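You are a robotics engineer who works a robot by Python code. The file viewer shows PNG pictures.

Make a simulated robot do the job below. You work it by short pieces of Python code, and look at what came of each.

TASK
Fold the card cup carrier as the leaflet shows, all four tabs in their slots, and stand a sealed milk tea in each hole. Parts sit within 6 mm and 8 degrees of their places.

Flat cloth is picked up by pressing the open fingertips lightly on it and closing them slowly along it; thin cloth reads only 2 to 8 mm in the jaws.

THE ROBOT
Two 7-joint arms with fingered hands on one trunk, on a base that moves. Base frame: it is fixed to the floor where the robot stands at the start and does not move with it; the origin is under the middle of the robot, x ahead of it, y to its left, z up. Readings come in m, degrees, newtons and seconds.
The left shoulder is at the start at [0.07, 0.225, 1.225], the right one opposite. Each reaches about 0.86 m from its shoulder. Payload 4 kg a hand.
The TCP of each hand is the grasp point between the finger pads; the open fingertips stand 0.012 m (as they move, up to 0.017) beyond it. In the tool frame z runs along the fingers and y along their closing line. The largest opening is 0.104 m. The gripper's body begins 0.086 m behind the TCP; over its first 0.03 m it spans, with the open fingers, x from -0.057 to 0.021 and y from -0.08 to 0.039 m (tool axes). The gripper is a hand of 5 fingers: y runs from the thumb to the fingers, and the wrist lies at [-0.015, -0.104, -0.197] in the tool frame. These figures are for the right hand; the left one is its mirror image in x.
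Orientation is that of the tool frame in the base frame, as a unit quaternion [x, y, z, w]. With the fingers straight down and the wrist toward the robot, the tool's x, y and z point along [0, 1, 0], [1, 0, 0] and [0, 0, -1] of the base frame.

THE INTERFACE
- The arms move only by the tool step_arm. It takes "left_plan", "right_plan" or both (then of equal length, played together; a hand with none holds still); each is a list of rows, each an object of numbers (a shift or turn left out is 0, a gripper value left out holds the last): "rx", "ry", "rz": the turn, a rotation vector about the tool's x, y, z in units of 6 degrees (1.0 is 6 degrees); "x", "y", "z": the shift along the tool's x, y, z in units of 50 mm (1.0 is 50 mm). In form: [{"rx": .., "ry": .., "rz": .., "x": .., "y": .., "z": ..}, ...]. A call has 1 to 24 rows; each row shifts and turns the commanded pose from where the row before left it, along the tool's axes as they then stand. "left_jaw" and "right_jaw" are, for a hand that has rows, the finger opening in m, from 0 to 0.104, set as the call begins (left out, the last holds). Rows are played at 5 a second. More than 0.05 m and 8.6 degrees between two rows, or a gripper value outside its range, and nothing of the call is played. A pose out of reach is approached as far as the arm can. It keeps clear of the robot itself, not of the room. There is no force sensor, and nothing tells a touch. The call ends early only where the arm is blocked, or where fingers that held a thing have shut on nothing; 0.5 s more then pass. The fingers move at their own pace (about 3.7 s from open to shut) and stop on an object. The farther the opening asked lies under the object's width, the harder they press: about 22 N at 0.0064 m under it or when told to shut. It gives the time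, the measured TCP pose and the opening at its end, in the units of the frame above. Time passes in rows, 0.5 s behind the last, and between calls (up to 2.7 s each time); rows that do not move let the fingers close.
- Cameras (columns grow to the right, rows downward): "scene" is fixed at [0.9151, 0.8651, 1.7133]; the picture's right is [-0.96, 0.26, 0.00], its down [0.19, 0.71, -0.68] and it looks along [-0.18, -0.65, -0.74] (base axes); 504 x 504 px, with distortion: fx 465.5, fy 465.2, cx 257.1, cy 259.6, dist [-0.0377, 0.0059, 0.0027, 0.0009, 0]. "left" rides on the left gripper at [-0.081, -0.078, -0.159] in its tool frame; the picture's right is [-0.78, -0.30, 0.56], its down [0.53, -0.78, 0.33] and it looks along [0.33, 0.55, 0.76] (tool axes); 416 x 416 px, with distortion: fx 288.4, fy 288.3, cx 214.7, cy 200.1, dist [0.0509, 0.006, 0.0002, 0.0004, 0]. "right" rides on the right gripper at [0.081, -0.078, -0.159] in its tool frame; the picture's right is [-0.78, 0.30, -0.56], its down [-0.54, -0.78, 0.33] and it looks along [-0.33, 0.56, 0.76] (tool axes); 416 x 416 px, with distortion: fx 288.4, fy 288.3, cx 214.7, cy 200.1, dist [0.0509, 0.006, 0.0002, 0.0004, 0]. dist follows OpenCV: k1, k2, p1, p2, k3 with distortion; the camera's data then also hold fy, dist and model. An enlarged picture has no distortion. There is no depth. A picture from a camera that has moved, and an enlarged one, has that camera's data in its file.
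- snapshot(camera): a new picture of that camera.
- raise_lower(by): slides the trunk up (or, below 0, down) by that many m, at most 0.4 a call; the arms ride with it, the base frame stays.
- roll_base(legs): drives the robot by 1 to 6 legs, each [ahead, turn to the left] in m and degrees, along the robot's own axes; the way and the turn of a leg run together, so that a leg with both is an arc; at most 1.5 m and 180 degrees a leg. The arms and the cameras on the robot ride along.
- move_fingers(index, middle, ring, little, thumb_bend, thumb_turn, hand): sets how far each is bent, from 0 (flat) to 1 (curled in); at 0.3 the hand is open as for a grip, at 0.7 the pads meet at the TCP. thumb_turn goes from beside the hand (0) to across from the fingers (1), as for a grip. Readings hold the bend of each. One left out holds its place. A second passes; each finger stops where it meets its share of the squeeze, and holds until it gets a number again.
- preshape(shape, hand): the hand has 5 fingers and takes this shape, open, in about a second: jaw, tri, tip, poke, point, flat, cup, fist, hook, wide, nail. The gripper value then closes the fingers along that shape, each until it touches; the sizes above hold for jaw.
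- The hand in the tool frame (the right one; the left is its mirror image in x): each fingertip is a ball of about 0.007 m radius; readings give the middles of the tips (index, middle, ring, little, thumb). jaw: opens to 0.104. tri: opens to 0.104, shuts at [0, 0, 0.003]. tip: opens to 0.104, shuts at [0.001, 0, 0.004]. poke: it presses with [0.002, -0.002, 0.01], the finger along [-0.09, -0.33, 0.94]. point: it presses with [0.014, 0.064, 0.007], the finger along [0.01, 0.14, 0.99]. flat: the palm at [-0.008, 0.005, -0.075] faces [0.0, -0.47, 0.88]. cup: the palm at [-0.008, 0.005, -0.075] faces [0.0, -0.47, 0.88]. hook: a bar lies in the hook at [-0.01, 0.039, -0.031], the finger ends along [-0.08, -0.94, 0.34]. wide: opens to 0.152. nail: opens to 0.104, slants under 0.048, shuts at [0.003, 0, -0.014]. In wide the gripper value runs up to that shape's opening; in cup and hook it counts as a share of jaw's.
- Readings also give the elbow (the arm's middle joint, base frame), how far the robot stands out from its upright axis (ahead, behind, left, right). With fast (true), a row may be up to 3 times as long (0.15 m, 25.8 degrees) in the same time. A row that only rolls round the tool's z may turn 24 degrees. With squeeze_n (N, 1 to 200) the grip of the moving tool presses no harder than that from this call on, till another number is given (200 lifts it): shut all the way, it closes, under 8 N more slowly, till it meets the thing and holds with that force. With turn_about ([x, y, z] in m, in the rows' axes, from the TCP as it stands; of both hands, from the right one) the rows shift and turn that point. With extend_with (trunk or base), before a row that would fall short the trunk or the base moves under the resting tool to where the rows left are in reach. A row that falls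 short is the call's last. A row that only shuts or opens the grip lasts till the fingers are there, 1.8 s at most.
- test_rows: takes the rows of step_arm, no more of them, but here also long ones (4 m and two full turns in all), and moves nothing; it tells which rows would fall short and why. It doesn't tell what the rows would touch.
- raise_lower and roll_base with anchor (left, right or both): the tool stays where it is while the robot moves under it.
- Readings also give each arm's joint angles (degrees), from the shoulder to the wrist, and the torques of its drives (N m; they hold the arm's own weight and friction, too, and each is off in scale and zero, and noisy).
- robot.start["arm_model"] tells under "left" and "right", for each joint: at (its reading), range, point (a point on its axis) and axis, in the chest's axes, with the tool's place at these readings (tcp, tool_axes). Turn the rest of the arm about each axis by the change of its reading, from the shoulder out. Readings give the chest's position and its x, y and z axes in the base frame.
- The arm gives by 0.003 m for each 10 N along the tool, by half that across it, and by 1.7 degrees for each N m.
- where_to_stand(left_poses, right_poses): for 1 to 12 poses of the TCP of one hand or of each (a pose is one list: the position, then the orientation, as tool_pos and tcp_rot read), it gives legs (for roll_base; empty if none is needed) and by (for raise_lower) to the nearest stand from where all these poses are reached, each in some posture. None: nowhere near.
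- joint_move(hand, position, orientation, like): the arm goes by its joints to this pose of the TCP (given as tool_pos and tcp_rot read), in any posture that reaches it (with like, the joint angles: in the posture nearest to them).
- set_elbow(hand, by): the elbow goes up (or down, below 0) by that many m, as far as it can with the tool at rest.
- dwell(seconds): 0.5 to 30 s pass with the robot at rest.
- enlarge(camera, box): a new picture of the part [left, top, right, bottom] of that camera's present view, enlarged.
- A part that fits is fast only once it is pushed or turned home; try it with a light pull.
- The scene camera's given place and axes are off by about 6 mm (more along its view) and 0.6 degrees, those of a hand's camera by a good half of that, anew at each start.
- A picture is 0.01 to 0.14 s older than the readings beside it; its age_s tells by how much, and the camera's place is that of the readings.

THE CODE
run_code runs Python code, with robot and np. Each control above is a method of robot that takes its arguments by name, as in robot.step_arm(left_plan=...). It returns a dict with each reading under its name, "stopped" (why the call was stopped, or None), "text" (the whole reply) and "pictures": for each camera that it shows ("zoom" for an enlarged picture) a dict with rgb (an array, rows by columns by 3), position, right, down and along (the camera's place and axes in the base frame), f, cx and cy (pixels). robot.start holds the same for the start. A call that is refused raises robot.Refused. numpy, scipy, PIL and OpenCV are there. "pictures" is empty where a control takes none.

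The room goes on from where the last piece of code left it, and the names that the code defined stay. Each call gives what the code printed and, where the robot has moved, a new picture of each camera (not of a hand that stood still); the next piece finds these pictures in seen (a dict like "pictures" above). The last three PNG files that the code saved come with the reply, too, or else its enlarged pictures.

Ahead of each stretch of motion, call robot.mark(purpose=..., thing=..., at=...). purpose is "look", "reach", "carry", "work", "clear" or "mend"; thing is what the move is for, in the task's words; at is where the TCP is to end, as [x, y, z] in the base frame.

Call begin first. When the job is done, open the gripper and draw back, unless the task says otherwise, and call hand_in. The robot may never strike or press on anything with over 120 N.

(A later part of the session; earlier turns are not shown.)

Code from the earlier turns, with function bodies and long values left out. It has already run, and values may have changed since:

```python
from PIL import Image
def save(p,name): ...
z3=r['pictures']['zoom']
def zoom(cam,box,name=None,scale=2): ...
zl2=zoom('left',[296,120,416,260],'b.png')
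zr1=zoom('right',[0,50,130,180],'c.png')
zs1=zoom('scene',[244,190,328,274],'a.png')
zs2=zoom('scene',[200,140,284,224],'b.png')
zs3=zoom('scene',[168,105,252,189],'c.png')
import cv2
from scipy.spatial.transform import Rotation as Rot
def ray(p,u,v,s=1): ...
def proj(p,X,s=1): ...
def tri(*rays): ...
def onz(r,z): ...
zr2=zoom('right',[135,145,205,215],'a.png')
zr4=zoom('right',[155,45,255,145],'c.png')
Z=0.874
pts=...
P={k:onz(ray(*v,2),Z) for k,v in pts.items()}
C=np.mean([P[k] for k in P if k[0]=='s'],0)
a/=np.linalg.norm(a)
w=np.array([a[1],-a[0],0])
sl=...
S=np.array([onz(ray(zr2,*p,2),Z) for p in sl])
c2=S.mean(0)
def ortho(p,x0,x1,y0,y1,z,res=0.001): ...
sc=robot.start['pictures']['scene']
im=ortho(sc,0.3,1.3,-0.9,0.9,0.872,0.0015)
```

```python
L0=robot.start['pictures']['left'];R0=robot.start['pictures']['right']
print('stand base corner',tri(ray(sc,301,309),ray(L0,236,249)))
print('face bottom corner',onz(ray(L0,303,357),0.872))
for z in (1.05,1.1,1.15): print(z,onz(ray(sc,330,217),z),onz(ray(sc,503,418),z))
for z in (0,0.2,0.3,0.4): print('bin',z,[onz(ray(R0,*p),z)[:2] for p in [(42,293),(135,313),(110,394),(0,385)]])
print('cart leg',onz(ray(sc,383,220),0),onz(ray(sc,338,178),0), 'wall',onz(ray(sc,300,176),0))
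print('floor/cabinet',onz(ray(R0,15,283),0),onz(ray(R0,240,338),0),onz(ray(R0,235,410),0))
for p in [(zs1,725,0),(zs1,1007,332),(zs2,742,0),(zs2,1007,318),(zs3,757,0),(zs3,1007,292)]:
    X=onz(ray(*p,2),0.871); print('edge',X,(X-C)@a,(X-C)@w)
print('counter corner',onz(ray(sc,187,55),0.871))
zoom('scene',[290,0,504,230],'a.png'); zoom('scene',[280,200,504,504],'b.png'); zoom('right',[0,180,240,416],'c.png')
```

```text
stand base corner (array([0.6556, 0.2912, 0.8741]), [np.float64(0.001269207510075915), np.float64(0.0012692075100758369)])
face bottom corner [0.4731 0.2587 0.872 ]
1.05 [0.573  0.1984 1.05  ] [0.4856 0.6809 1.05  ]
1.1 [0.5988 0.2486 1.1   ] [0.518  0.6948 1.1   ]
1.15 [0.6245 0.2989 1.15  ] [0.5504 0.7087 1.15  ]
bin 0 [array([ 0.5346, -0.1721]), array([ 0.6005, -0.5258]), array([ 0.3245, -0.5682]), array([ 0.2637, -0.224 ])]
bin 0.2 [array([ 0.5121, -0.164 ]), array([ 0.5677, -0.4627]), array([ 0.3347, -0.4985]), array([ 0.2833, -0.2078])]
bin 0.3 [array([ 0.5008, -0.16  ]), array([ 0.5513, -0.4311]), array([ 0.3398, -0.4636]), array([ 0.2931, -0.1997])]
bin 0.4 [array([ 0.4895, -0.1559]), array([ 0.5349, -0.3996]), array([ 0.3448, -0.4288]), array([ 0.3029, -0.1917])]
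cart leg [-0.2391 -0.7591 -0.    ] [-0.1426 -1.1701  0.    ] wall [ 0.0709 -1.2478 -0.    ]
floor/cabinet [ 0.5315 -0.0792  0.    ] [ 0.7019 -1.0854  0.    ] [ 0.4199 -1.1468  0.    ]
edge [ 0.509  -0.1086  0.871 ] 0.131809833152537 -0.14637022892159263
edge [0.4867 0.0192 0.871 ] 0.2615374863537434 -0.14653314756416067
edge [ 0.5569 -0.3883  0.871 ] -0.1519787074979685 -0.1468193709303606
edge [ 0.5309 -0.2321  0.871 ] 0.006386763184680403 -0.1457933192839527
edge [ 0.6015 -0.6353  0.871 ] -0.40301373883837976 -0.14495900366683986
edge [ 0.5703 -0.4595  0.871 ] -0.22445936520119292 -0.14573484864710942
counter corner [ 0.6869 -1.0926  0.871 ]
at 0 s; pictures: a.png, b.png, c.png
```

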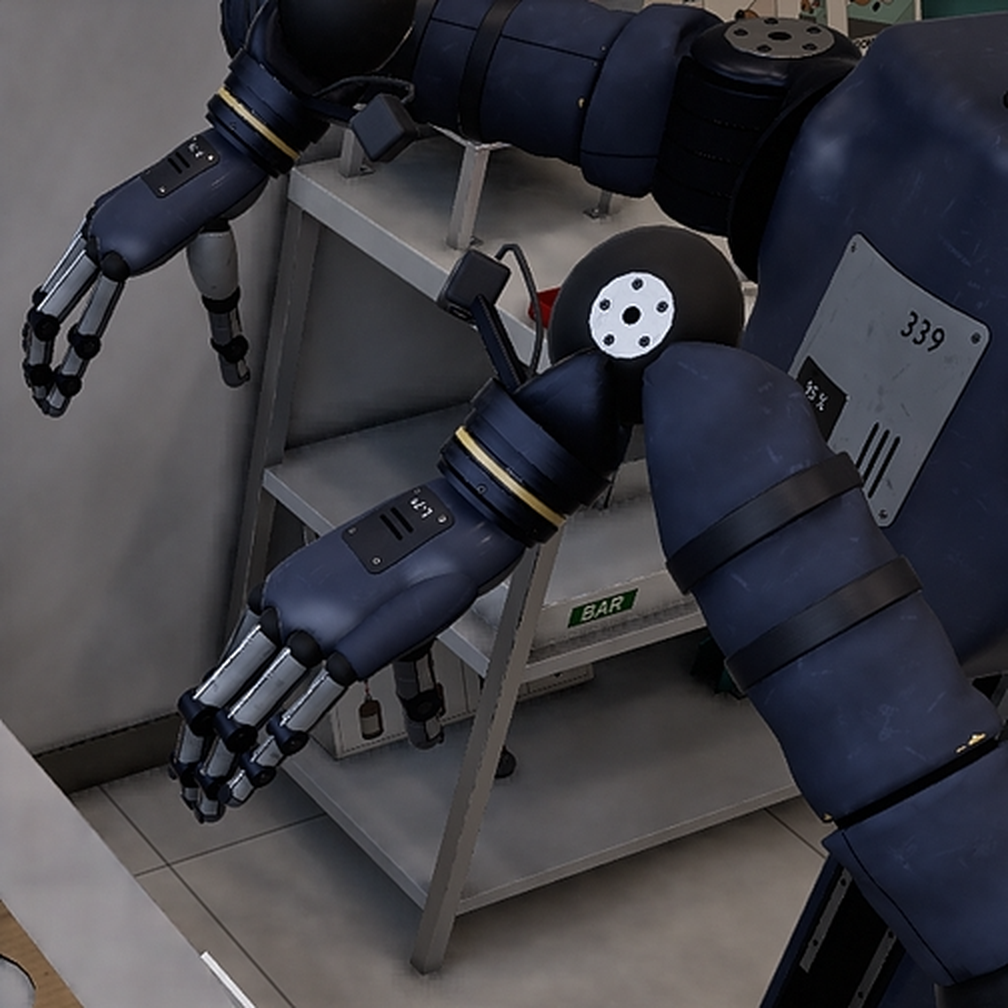

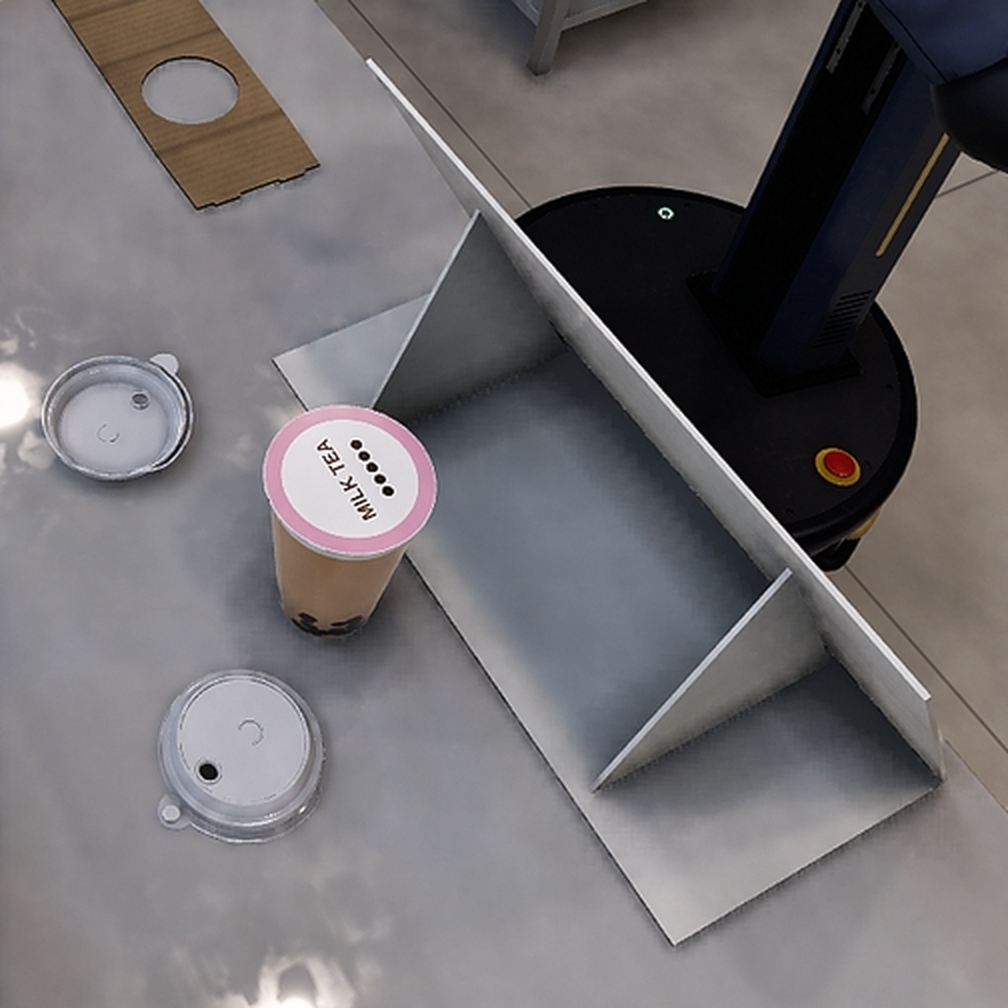

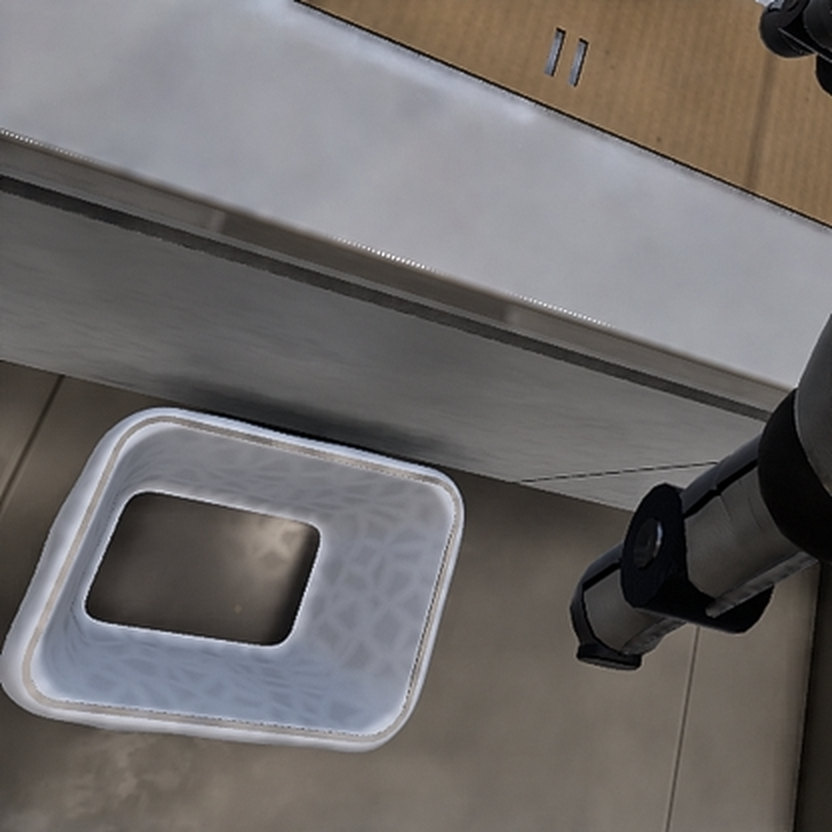

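```python
from scipy.optimize import least_squares
AM=robot.start['arm_model']
def rodr(ax,th):
    K=np.array([[0,-ax[2],ax[1]],[ax[2],0,-ax[0]],[-ax[1],ax[0],0]]);return np.eye(3)+np.sin(th)*K+(1-np.cos(th))*K@K
class Arm:
    def __init__(s,h):
        m=AM[h];s.h=h;s.at=np.array(m['at']);s.rg=np.array(m['range']);s.p=np.array(m['point']);s.ax=np.array(m['axis']);s.ax/=np.linalg.norm(s.ax,axis=1)[:,None]
        s.tcp=np.array(m['tcp']);s.R=Rot.from_matrix(np.array(m['tool_axes']).T).as_matrix()
    def fk(s,q):
        R=np.eye(3);t=np.zeros(3);P=[];A=[]
        for i in range(7):
            P.append(R@s.p[i]+t);A.append(R@s.ax[i])
            Ri=rodr(s.ax[i],np.radians(q[i]-s.at[i]));t=R@(s.p[i]-Ri@s.p[i])+t;R=R@Ri
        return R@s.tcp+t,R@s.R,np.array(P),np.array(A)
    def ik(s,p,R,q0,it=60,center=0.02):
        q=np.array(q0,float);mid=s.rg.mean(1);half=(s.rg[:,1]-s.rg[:,0])/2
        for k in range(it):
            x,Rx,P,A=s.fk(q)
            e=np.r_[p-x,0.3*Rot.from_matrix(R@Rx.T).as_rotvec()]
            if np.linalg.norm(e)<2e-4 and k>4:break
            J=np.r_[np.cross(A,x-P).T,0.3*A.T]
            u=(q-mid)/half
            W=np.diag(1/(1+30*np.abs(u)**20))
            Ji=W@J.T@np.linalg.inv(J@W@J.T+1e-4*np.eye(6))
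            dq=Ji@e
            if k<5: dq+=(np.eye(7)-Ji@J)@(-center*(u+8*u**7))
            m=np.abs(dq).max()
            if m>0.25:dq*=0.25/m
            q=np.clip(q+np.degrees(dq),s.rg[:,0]+1,s.rg[:,1]-1)
        return q,np.linalg.norm(e)
    def sols(s,p,R,n=25,seed=0):
        rng=np.random.default_rng(seed);out=[]
        for i in range(n):
            q,e=s.ik(p,R,rng.uniform(s.rg[:,0],s.rg[:,1]))
            if e<1e-3:
                for j in range(10): q,e=s.ik(p,R,q,center=0.05)
                if e<1e-3 and all(np.abs(q-o).max()>30 for o in out): out.append(q)
        return out
ARM={h:Arm(h) for h in('left','right')}
print(np.linalg.norm(ARM['left'].p[3]-ARM['left'].p[1]),np.linalg.norm(ARM['left'].p[5]-ARM['left'].p[3]))
def Ryz(y,z):
    z=np.array(z,float);z/=np.linalg.norm(z);y=np.array(y,float);y-=z*(y@z);y/=np.linalg.norm(y);return np.c_[np.cross(y,z),y,z]
def chain(c1,c2,c3,s):
    d=lambda t:np.array([np.cos(np.radians(t)),np.sin(np.radians(t))])
    return np.array([0.116,0])+0.065*d(c3)+0.109*d(c3+c2)+s*d(c1+c2+c3),c1+c2+c3
path=[(c,0,0) for c in range(0,90,10)]+[(90,c,0) for c in range(0,90,10)]+[(90,90,c) for c in range(0,91,10)]
A=ARM['left']
for opt in (1,2):
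  for D,H in ((0.6,0.35),(0.65,0.2),(0.55,0.45)):
    def pose(c):
        (y,z),ph=chain(*c,0.03);ph=np.radians(ph)
        n=np.array([0,-np.sin(ph),np.cos(ph)]) # inner face normal
        return np.array([D,y,z-H]),Ryz(n if opt==2 else -n,[1,0,0])
    for q in A.sols(*pose(path[0])):
        Q=[q];ok=True
        for c in path[1:]:
            q,e=A.ik(*pose(c),q)
            if e>2e-3: ok=False;break
            Q.append(q)
        Q=np.array(Q)
        print(opt,D,H,'reached',sum(path[len(Q)-1]),Q[0].round(),Q[-1].round(), Q.min(0).round() if ok else '',Q.max(0).round() if ok else '')
```

```text
0.3305754679343282 0.3106041049310199
1 0.6 0.35 reached 120 [  36.   60.  -68.  105.    4.  -44. -104.] [  65.   34. -119.   92.  -32. -114. -168.]  
1 0.6 0.35 reached 0 [ 94. -20. 146. 105. -10. -61.  43.] [ 94. -20. 146. 105. -10. -61.  43.]  
1 0.6 0.35 reached 80 [  9. -12.  26. 105.  11. -61. 148.] [  1. -16.  10.  95. -86. -27. 168.]  
1 0.65 0.2 reached 130 [  60.   63.  -70.  109.   31.  -54. -119.] [ 102.   26. -143.  103.   -6. -114. -169.]  
1 0.65 0.2 reached 40 [ -63.  128.   36.  109. -157.   38.  102.] [ -63.  144.   31.  110. -153.   67.   85.]  
1 0.65 0.2 reached 80 [  56.   62.  -65.  109. -149.   55.   58.] [ 105.   30. -144.  106. -162.   96.   57.]  
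1 0.65 0.2 reached 40 [-55. 137.  22. 109.  16. -34. -59.] [-63. 145.  30. 110.  27. -67. -95.]  
1 0.65 0.2 reached 0 [ 117.  -22.  144.  109.  149.   50. -124.] [ 117.  -22.  144.  109.  149.   50. -124.]  
1 0.65 0.2 reached 0 [117. -22. 144. 109. -31. -50.  56.] [117. -22. 144. 109. -31. -50.  56.]  
1 0.65 0.2 reached 270 [ 29. -13.  26. 109.  -1. -83. 151.] [ 60.  34. -79. 104. -26. -31.   0.] [ 14. -13. -79. 102. -94. -83.   0.] [ 60.  34.  26. 111.  -1. -20. 151.]
1 0.55 0.45 reached 120 [ 19.  54. -62.  97. -17. -38. -93.] [  42.   32. -105.   79.  -48. -111. -166.]  
1 0.55 0.45 reached 0 [  -2.  -13.   27.   97. -158.   45.  -42.] [  -2.  -13.   27.   97. -158.   45.  -42.]  
1 0.55 0.45 reached 270 [  55.   55. -111.   97.  158.   46.  118.] [  4.  12. -38.  84.   5.  11. -83.] [   1.   12. -111.   75.    5.   11.  -83.] [ 55.  55. -32.  98. 162.  71. 118.]
1 0.55 0.45 reached 10 [ 77. -18. 146.  97.   0. -67.  38.] [ 77. -22. 145.  98.   9. -63.  29.]  
1 0.55 0.45 reached 50 [ -3. -10.  25.  97.  21. -44. 142.] [ -5. -19.  19.  94. -48. -19. 158.]  
2 0.6 0.35 reached 80 [  44.  -17.  105.   60.   78.  -98. -139.] [   9.    0.   32.   86.   91.  -68. -171.]  
2 0.6 0.35 reached 270 [ 7. 13. -0. 60.  7. 60.  7.] [  70.  -15. -135.   62.   23. -113. -132.] [   3.  -15. -135.   60.  -35. -113. -132.] [ 88.  68.  -0. 119.  36.  60.   7.]
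2 0.6 0.35 reached 80 [  18.  -12.   51.   60.  125.  -72. -144.] [   9.    0.   32.   86.   91.  -68. -171.]  
2 0.6 0.35 reached 270 [ 34.  40. -85.  60. -94. -89. 160.] [  70.  -15. -135.   62.   23. -113. -132.] [  34.  -15. -135.   60. -118. -113. -132.] [ 88.  69. -80. 119.  36. -12. 160.]
2 0.65 0.2 reached 270 [  73.  -22.  124.   84.   54. -102. -132.] [  96.  -14. -134.   75.   39. -109. -136.] [  19.  -22. -134.   75.   28. -109. -150.] [ 106.   41.  125.  114.   80.  -57. -115.]
2 0.65 0.2 reached 270 [ 35.  51. -64.  84. -94. -66. 148.] [  96.  -14. -135.   75. -140.  108.   45.] [  35.  -14. -135.   75. -140.  -66.   45.] [109.  71. -64. 114. -94. 108. 148.]
2 0.65 0.2 reached 270 [  81.  -16.  138.   84. -139.  110.   41.] [  96.  -14. -135.   75. -140.  108.   45.] [  20.  -22. -135.   75. -143.   62.   30.] [ 109.   42.  138.  114. -102.  110.   74.]
2 0.65 0.2 reached 270 [  17.  -10.   33.   84.  126.  -44. -132.] [  96.  -14. -134.   75.   39. -109. -136.] [  17.  -14. -134.   75.   29. -109. -143.] [ 106.   44.   33.  114.  126.  -44. -115.]
2 0.65 0.2 reached 270 [ 12.  32. -19.  84.  50.  42. -20.] [  96.  -14. -134.   75.   39. -109. -136.] [  12.  -14. -134.   75.   -7. -109. -136.] [117.  71. -19. 114.  50.  42. -15.]
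2 0.55 0.45 reached 270 [ 15.  15. -21.  26.  25.  87.   4.] [  30.  -11.  -82.   45.  -53. -101. -153.] [  -2.  -11.  -90.   26.  -53. -103. -153.] [ 48.  61. -21. 117.  25.  87.   4.]
2 0.55 0.45 reached 30 [  25.   -3.   81.   26.  103.  -97. -156.] [  23.   -5.   75.   43.   93.  -98. -170.]  
2 0.55 0.45 reached 270 [ 14.   7.  14.  26. -11.  86.  13.] [  30.  -11.  -82.   45.  -53. -101. -153.] [  -6.  -11.  -97.   26.  -53. -106. -153.] [ 54.  63.  14. 117.  -2.  86.  13.]
at 0 s; pictures: none, as the robot has not moved
```

```python
def wrap(x): return (x+180)%360-180
def ik_sw(A,p,R,sw,sign=1,q0=None):
    # sw: elbow swivel (deg) from straight down toward outside
    sg=1 if A.h=='left' else -1
    wt=A.R.T@(A.p[5]-A.tcp); W=p+R@wt; S=A.p[1]
    d=np.linalg.norm(W-S); l1=np.linalg.norm(A.p[3]-S); l2=np.linalg.norm(A.p[5]-A.p[3])
    if d>l1+l2-0.003: return None
    u=(W-S)/d; dn=np.array([0,0,-1.])+u*u[2]; dn/=np.linalg.norm(dn); out=np.cross(u,dn)*sg
    x=(l1*l1-l2*l2+d*d)/(2*d); E=S+x*u+np.sqrt(l1*l1-x*x)*(np.cos(np.radians(sw))*dn+np.sin(np.radians(sw))*out)
    q=np.array([20,20,-sw,80,0,sign*50,0.]) if q0 is None else np.array(q0,float)
    for k in range(30):
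        _,_,P,Ax=A.fk(q); e=np.r_[W-P[5],E-P[3]]
        if np.linalg.norm(e)<3e-4:break
        J=np.r_[np.cross(Ax[:4],P[5]-P[:4]).T,np.cross(Ax[:4],P[3]-P[:4]).T]
        dq=np.linalg.lstsq(J,e,rcond=1e-3)[0]; dq*=min(1,0.5/np.abs(dq).max()); q[:4]+=np.degrees(dq)
    q[4:]=0; _,R0_,P,Ax=A.fk(q)
    h=R@(A.R.T@A.ax[6]); f=Ax[6]
    q[5]=sign*np.degrees(np.arccos(np.clip(h@f,-1,1)))
    n=sign*np.cross(f,h); q[4]=np.degrees(np.arctan2(np.cross(Ax[5],n)@Ax[4],Ax[5]@n))
    _,R1,P,Ax=A.fk(q); q[6]=np.degrees(Rot.from_matrix(R@R1.T).as_rotvec()@Ax[6])
    return q
A=ARM['left']
pth=[(0,0,0),(20,0,0),(45,0,0),(90,0,0),(90,45,0),(90,90,0),(90,90,45),(90,90,90)]
def pose(c,D,lat,H):
    (y,z),ph=chain(*c,0.02);ph=np.radians(ph)
    n=np.array([0,-np.sin(ph),np.cos(ph)])
    return np.array([D+0.07,y+lat,z-H]),Ryz(-n,[1,0,0])
for D,lat,H in ((0.48,0,0.45),(0.48,0,0.55),(0.48,-0.1,0.5),(0.48,-0.2,0.45),(0.42,-0.3,0.45),(0.48,0.1,0.5)):
    print('D,lat,H',D,lat,H)
    for sw in (20,50,80):
        s=''
        for c in pth:
            q=ik_sw(A,*pose(c,D,lat,H),sw)
            s+=' | '+('   --    ' if q is None else '%4d %3d %4d'%tuple(q[4:]))
        print(' sw',sw,s)
p,R=pose(pth[3],0.48,0,0.45);q=ik_sw(A,p,R,50);x,Rx,_,_=A.fk(q);print(q,x-p,Rot.from_matrix(R@Rx.T).magnitude())
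```

```text
D,lat,H 0.48 0 0.45
 sw 20  | -169  36    2 |  161  39   13 |  131  46   21 |   89  60   22 |   61  65   -1 |   32  60  -25 |   11  36  -51 |    5   8  -83
 sw 50  |  176  34   42 |  157  47   45 |  139  62   41 |  111  78   26 |   85  84   -7 |   61  74  -39 |   52  48  -77 |   80  24 -137
 sw 80  |  164  38   81 |  159  56   73 |  152  74   61 |  134  94   36 |  109 102   -4 |   85  92  -44 |   80  67  -87 |  101  45 -137
D,lat,H 0.48 0 0.55
 sw 20  | -166  17   -2 |  143  23   33 |  111  37   46 |   76  64   48 |   54  79   18 |   27  81  -14 |    8  57  -48 |    4  28  -83
 sw 50  |  158  19   58 |  140  35   63 |  127  52   58 |  104  74   48 |   82  89   14 |   56  88  -21 |   42  63  -63 |   51  36 -108
 sw 80  |  144  28   99 |  146  46   86 |  144  65   73 |  131  84   53 |  110 100   15 |   84  98  -24 |   71  75  -71 |   83  50 -116
D,lat,H 0.48 -0.1 0.5
 sw 20  |  160  32   39 |  140  44   43 |  122  58   41 |   94  76   31 |   68  83   -1 |   43  76  -33 |   30  48  -69 |   44  22 -119
 sw 50  |  154  41   72 |  148  57   65 |  139  73   55 |  120  89   35 |   95  97   -3 |   70  88  -40 |   63  60  -83 |   82  37 -133
 sw 80  |  156  50  100 |  159  66   87 |  159  83   72 |  147  99   45 |  122 111    1 |   97 101  -42 |   89  77  -87 |  106  53 -131
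D,lat,H 0.48 -0.2 0.45
 sw 20  |  152  51   54 |  141  64   48 |  128  75   38 |  102  87   21 |   76  89  -14 |   53  76  -48 |   47  47  -88 |   74  24 -147
 sw 50  |  158  60   79 |  155  75   68 |  148  89   53 |  129 101   27 |  102 104  -15 |   80  89  -53 |   78  61  -97 |  101  40 -148
 sw 80  |  167  67  103 |  171  81   89 |  171  96   72 |  159 110   40 |  131 117   -7 |  107 104  -52 |  103  78  -96 |  122  54 -140
D,lat,H 0.42 -0.3 0.45
 sw 20  |  144  66   71 |  138  79   60 |  129  90   46 |  109 101   24 |   82 103  -17 |   61  87  -55 |   58  57  -98 |   79  36 -147
 sw 50  |  157  77   92 |  158  90   78 |  155 102   61 |  139 111   32 |  110 115  -16 |   89  98  -58 |   87  70 -102 |  106  48 -146
 sw 80  |  174  82  114 | -179  94   99 | -176 106   80 |  171 116   44 |  142 125   -7 |  117 110  -55 |  113  83  -99 |  130  57 -140
D,lat,H 0.48 0.1 0.5
 sw 20  | -139  31  -35 | -173  23  -17 |  130  23   17 |   67  45   43 |   41  60   22 |   12  66   -1 |  -13  50  -25 |  -39  27  -42
 sw 50  | -151  19    3 |  163  25   31 |  132  38   42 |   95  60   40 |   70  73   13 |   43  73  -15 |   24  52  -49 |   24  24  -87
 sw 80  |  166  16   70 |  152  33   69 |  140  52   62 |  119  75   45 |   96  89   11 |   70  86  -24 |   57  64  -65 |   68  38 -112
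[ 11.0292  25.9854 -52.4841  76.0694 111.8456  78.7601  26.0159] [-0.0001 -0.0001  0.0001] 0.00010424499543777034
at 0 s; pictures: none, as the robot has not moved
```

```python
ST=dict(robot.start)
def upd(r,show=True):
    global ST
    ST={**ST,**{k:v for k,v in r.items() if k!='pictures'}}
    if show: print(r['text'])
    return r
# keep start enlargements for calibration
zl3=zoom('left',[296,100,416,220]); zs6=zoom('scene',[275,45,359,129]); zs7=zoom('scene',[310,120,394,204])
robot.mark(purpose='look',thing='leaflet',at=[0.43,0.27,1.27])
r=upd(robot.raise_lower(by=0.145),False)
r=upd(robot.roll_base(legs=[[0,55]]))
```

```text
clock: 5.3
left_tool_pos: [0.1496, 0.5427, 1.2919]
left_tcp_rot: [0.298, 0.955, 0.0, 0.0]
left_finger_gap: 0.1035
left_shape: jaw
left_bend: [0.3, 0.3, 0.3, 0.3, 0.3, 0.97]
left_fingertips: [[-0.0058, 0.0592, 0.0031], [0.0108, 0.0592, 0.0039], [0.0282, 0.0598, 0.0002], [0.043, 0.0573, -0.0183], [-0.0001, -0.0584, 0.0016]]
left_joint angles: [75.4, 42.7, -47.9, 115.2, 58.0, -105.3, 54.3]
left_joint torques: [14.51, 1.12, 6.64, 0.75, -0.47, 0.49, 0.05]
left_elbow: [-0.1776, 0.5134, 1.3168]
right_tool_pos: [0.4312, 0.27, 1.2702]
right_tcp_rot: [0.3, 0.954, 0.0, 0.001]
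right_finger_gap: 0.1039
right_shape: jaw
right_bend: [0.3, 0.3, 0.3, 0.3, 0.3, 0.97]
right_fingertips: [[0.0061, 0.0577, 0.003], [-0.0111, 0.0594, 0.004], [-0.0284, 0.0591, 0.0001], [-0.0433, 0.0569, -0.0186], [-0.0001, -0.0587, 0.0014]]
right_joint angles: [87.1, 57.2, -65.2, 129.4, 67.9, -95.3, 66.6]
right_joint torques: [13.08, 0.63, 9.34, -1.64, -0.66, 0.43, -0.06]
right_elbow: [0.5555, -0.0625, 1.3692]
trunk travel left (down, up): [-0.863, 0.077]
robot x, y, heading: [0.0005, 0.0014, 55.2]
stands out: [0.607, 0.27, 0.515, 0.564]
chest position: [0.0002, -0.0006, 1.3684]
chest axes: [[0.5698, 0.8218, -0.0002], [-0.8218, 0.5698, 0.0005], [0.0005, -0.0002, 1.0]]
at 5 s; pictures: scene, right, left, 019_zoom.png, 020_zoom.png, 021_zoom.png
```

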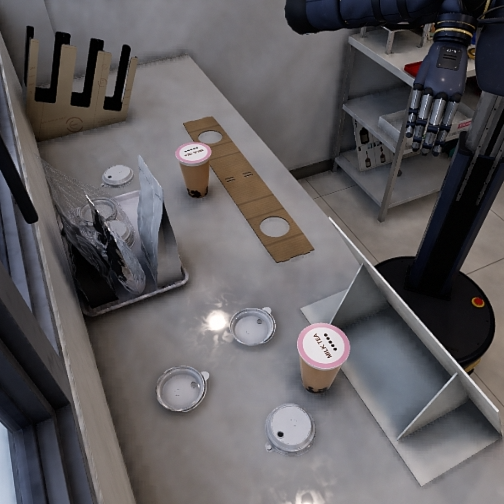

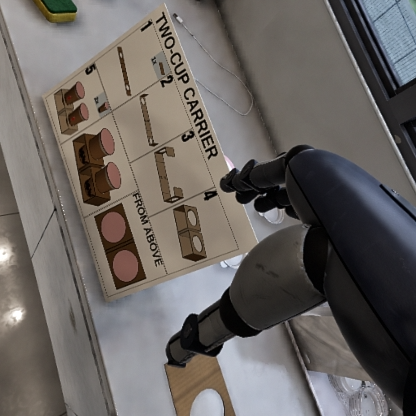

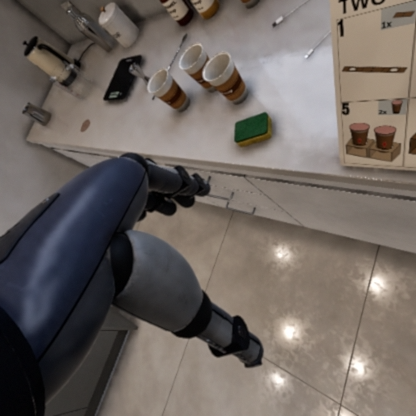

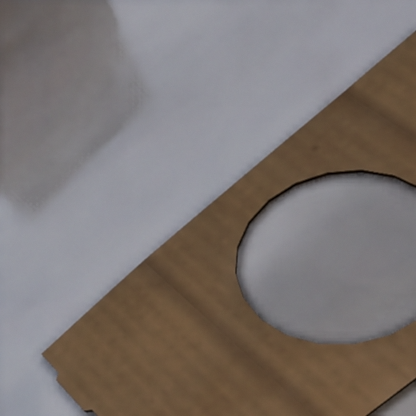

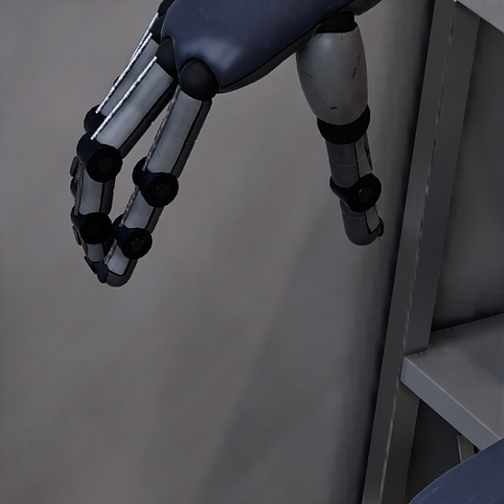

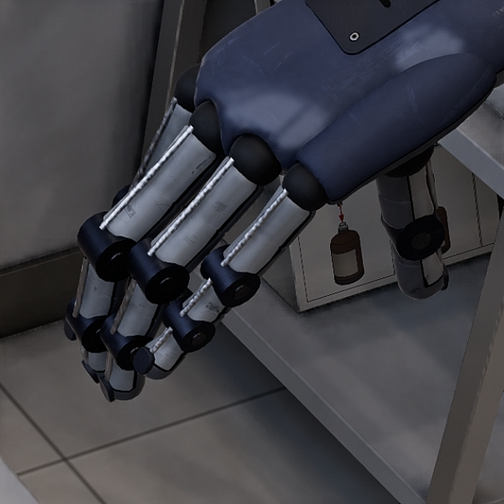

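```python
S1=dict(seen); ST1=dict(ST)
R1=S1['right']
src=np.array([[164,3],[262,250],[109,301],[43,96]],np.float32)
# undistorted normalised coords homography
def norm(p,uv):
    o,d=ray(p,*uv); return [d@p['right']/(d@p['along']),d@p['down']/(d@p['along'])]
n=np.array([norm(R1,s) for s in src],np.float32)
Wd,Hd=1500,1000
Hm=cv2.getPerspectiveTransform(np.array([[20,20],[Wd-20,20],[Wd-20,Hd-20],[20,Hd-20]],np.float32),n)
out=np.zeros((Hd,Wd,3),np.uint8)
tiles={}
for x0 in (30,110,180):
    for y0 in (0,70,140,210):
        z=zoom('right',[x0,y0,x0+100,y0+100]); tiles[(x0,y0)]=z
        K=np.array([[z['f'],0,z['cx']],[0,z['f'],z['cy']],[0,0,1]])
        wv=cv2.warpPerspective(np.asarray(z['rgb']).astype(np.uint8),K@Hm,(Wd,Hd),flags=cv2.WARP_INVERSE_MAP|cv2.INTER_CUBIC)
        m=cv2.erode(cv2.warpPerspective(np.ones((416,416),np.uint8),K@Hm,(Wd,Hd),flags=cv2.WARP_INVERSE_MAP),np.ones((7,7)))>0
        out[m]=wv[m]
Image.fromarray(out).save('a.png')
zr5=zoom('right',[155,336,235,416],'b.png')
zs8=zoom('scene',[390,80,474,164],'c.png')
```

```text
at 5 s; pictures: a.png, b.png, c.png
```

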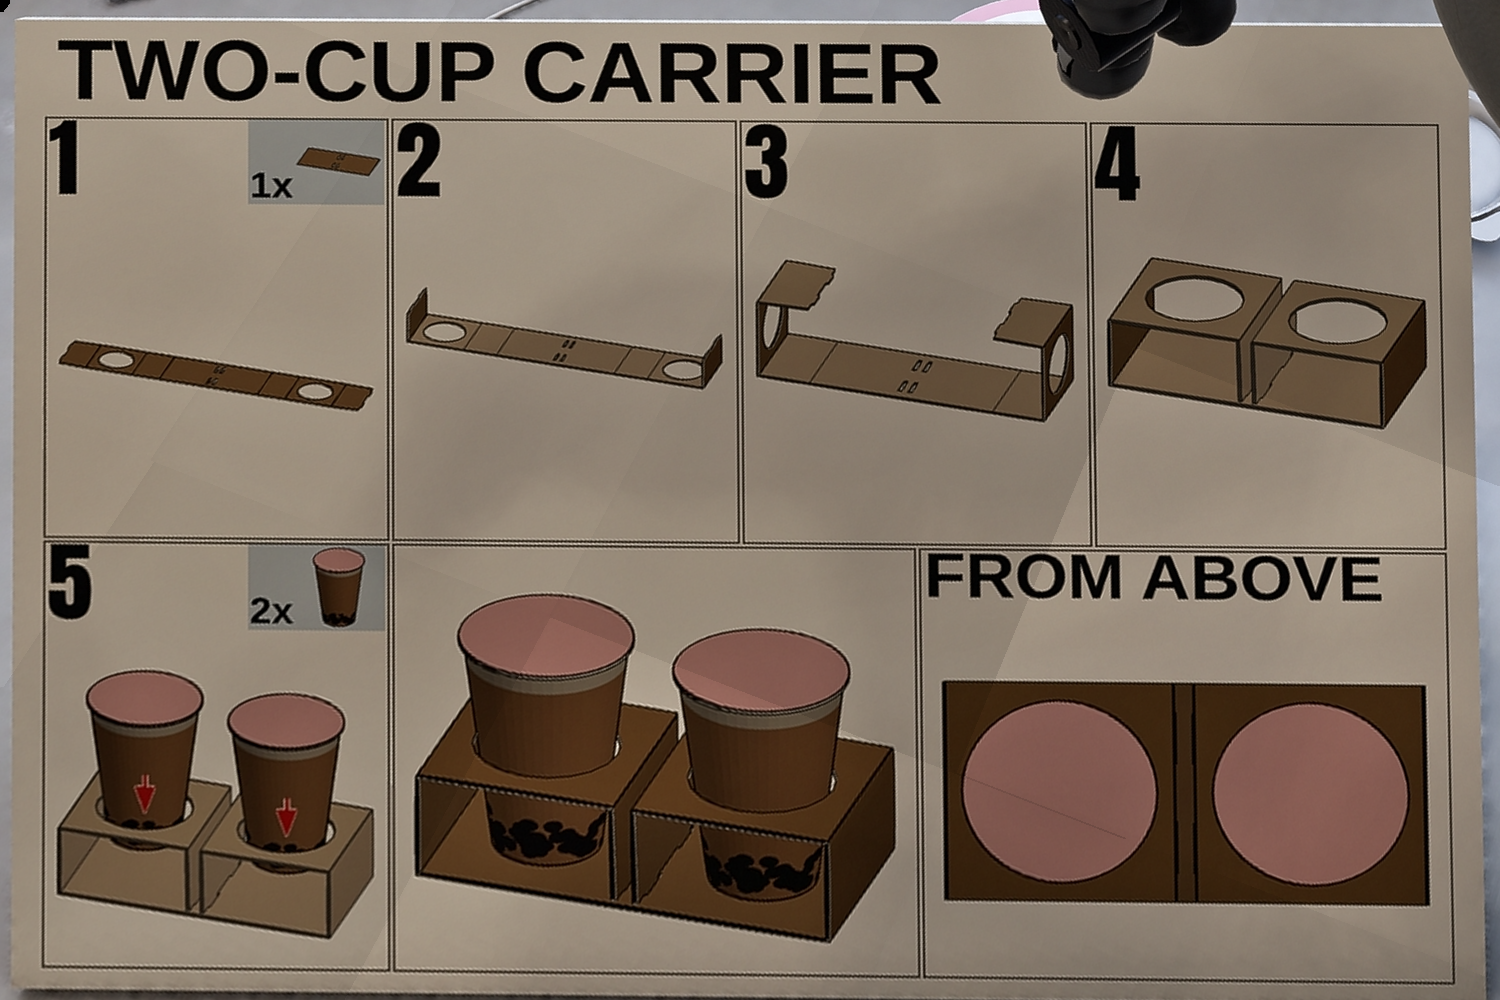

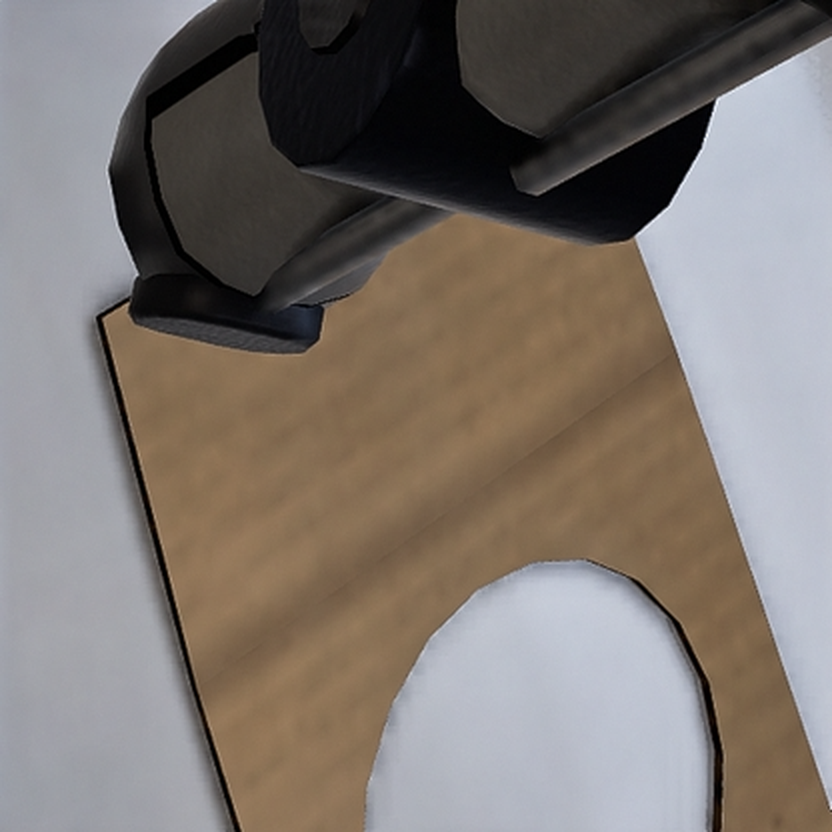

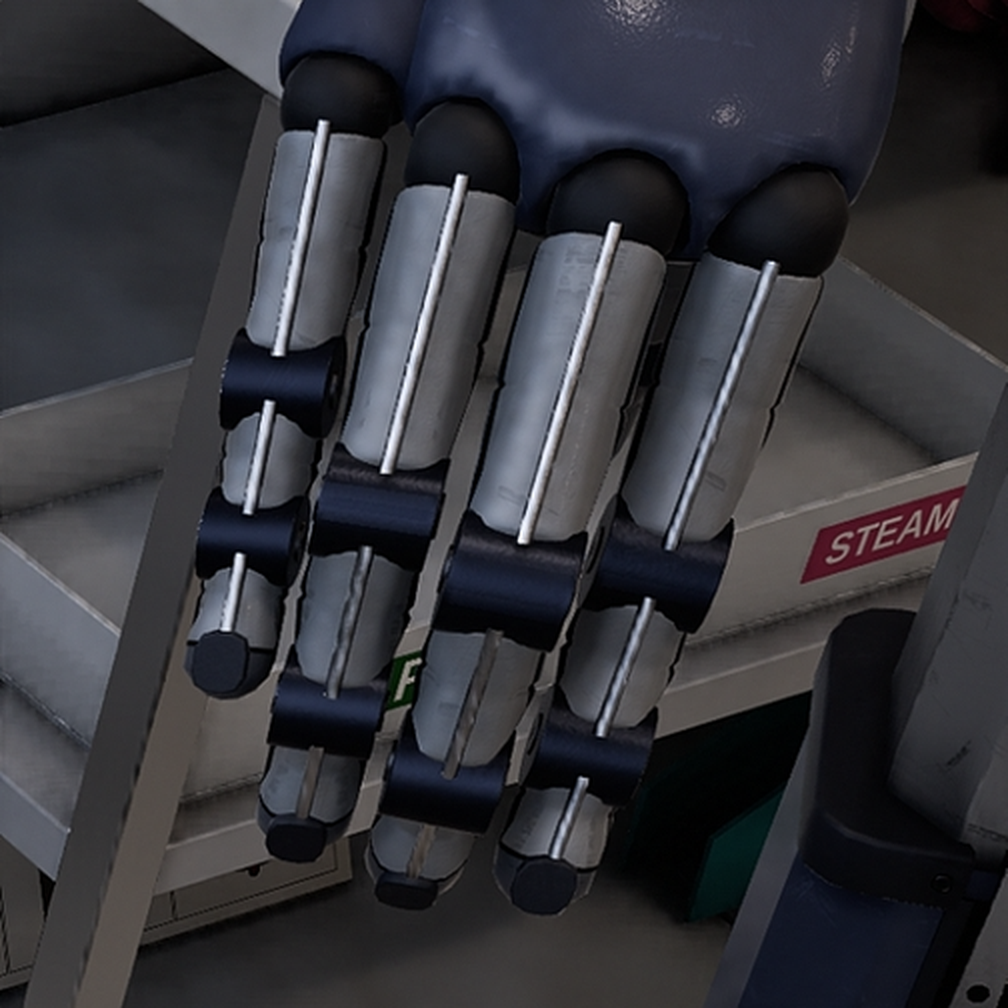

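```python
zr6=zoom('right',[200,120,300,220])
robot.mark(purpose='reach',thing='card cup carrier',at=[0.478,-0.444,1.27])
r=upd(robot.roll_base(legs=[[-0.03,33.0],[-0.299,0],[0,-78.4]]))
```

```text
clock: 12.5
left_tool_pos: [0.4741, -0.0496, 1.2909]
left_tcp_rot: [0.642, 0.767, -0.002, 0.001]
left_finger_gap: 0.1035
left_shape: jaw
left_bend: [0.3, 0.3, 0.3, 0.3, 0.3, 0.97]
left_fingertips: [[-0.0058, 0.0592, 0.0031], [0.0108, 0.0592, 0.0039], [0.0282, 0.0598, 0.0002], [0.043, 0.0573, -0.0183], [-0.0001, -0.0584, 0.0016]]
left_joint angles: [75.4, 42.7, -47.9, 115.2, 57.9, -105.4, 54.3]
left_joint torques: [13.63, 1.32, 6.95, 1.14, -0.42, 0.53, 0.1]
left_elbow: [0.2183, 0.1597, 1.3176]
right_tool_pos: [0.4805, -0.4411, 1.2694]
right_tcp_rot: [0.642, 0.767, -0.001, 0.0]
right_finger_gap: 0.1039
right_shape: jaw
right_bend: [0.3, 0.3, 0.3, 0.3, 0.3, 0.97]
right_fingertips: [[0.0061, 0.0577, 0.003], [-0.0111, 0.0594, 0.004], [-0.0284, 0.0591, 0.0001], [-0.0433, 0.0569, -0.0186], [-0.0001, -0.0587, 0.0014]]
right_joint angles: [87.0, 57.1, -65.2, 129.3, 67.8, -95.3, 66.6]
right_joint torques: [13.87, 0.12, 9.09, -1.97, -0.69, 0.26, -0.07]
right_elbow: [0.3316, -0.7652, 1.3667]
trunk travel left (down, up): [-0.863, 0.077]
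robot x, y, heading: [-0.014, -0.3309, 10.4]
stands out: [0.607, 0.27, 0.517, 0.563]
chest position: [-0.0157, -0.3268, 1.3686]
chest axes: [[0.9843, 0.1764, -0.0003], [-0.1764, 0.9843, -0.0006], [0.0002, 0.0007, 1.0]]
at 12 s; pictures: scene, right, left, 039_zoom.png
```

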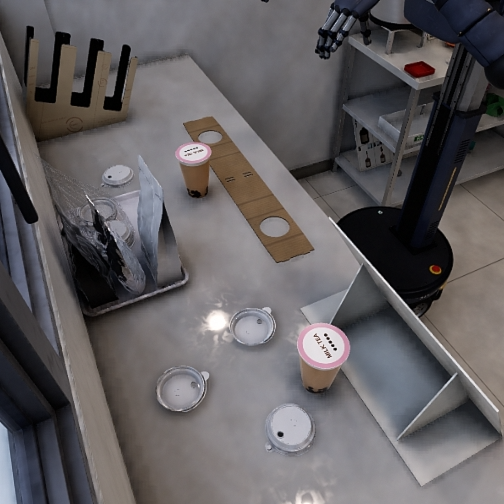

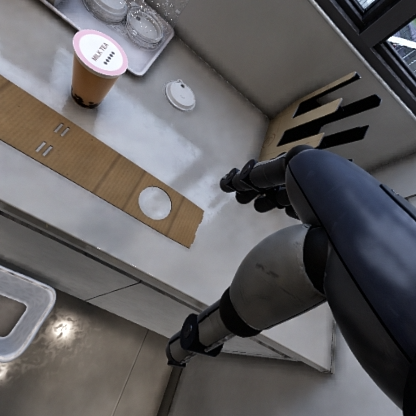

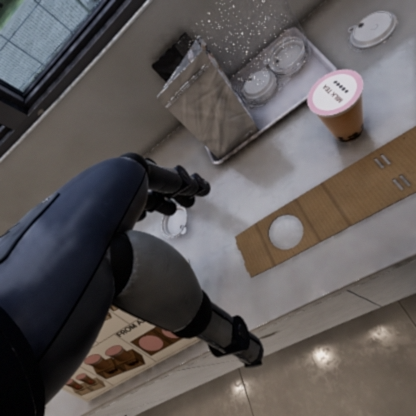

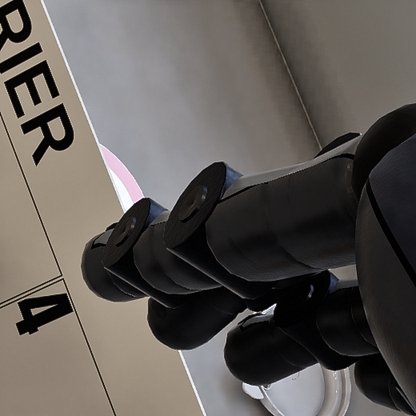

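```python
S2=dict(seen); ST2=dict(ST)
def mosaic(zs,name,scale=2):
    ims=[np.asarray(Image.fromarray(np.asarray(z['rgb']).astype(np.uint8)).resize((z['rgb'].shape[1]*scale,z['rgb'].shape[0]*scale),Image.LANCZOS)) for z in zs]
    h=max(i.shape[0] for i in ims)
    Image.fromarray(np.hstack([np.pad(i,((0,h-i.shape[0]),(0,0),(0,0))) for i in ims])).save(name)
zr7=zoom('right',[18,105,88,175]); zr8=zoom('right',[140,183,210,253]); mosaic([zr7,zr8],'a.png')
zl4=zoom('left',[346,135,416,205]); zl5=zoom('left',[228,212,298,282]); mosaic([zl4,zl5],'b.png')
zr9=zoom('right',[58,25,143,110]); zl6=zoom('left',[296,62,381,147]); mosaic([zr9,zl6],'c.png')
```

```text
at 12 s; pictures: a.png, b.png, c.png
```

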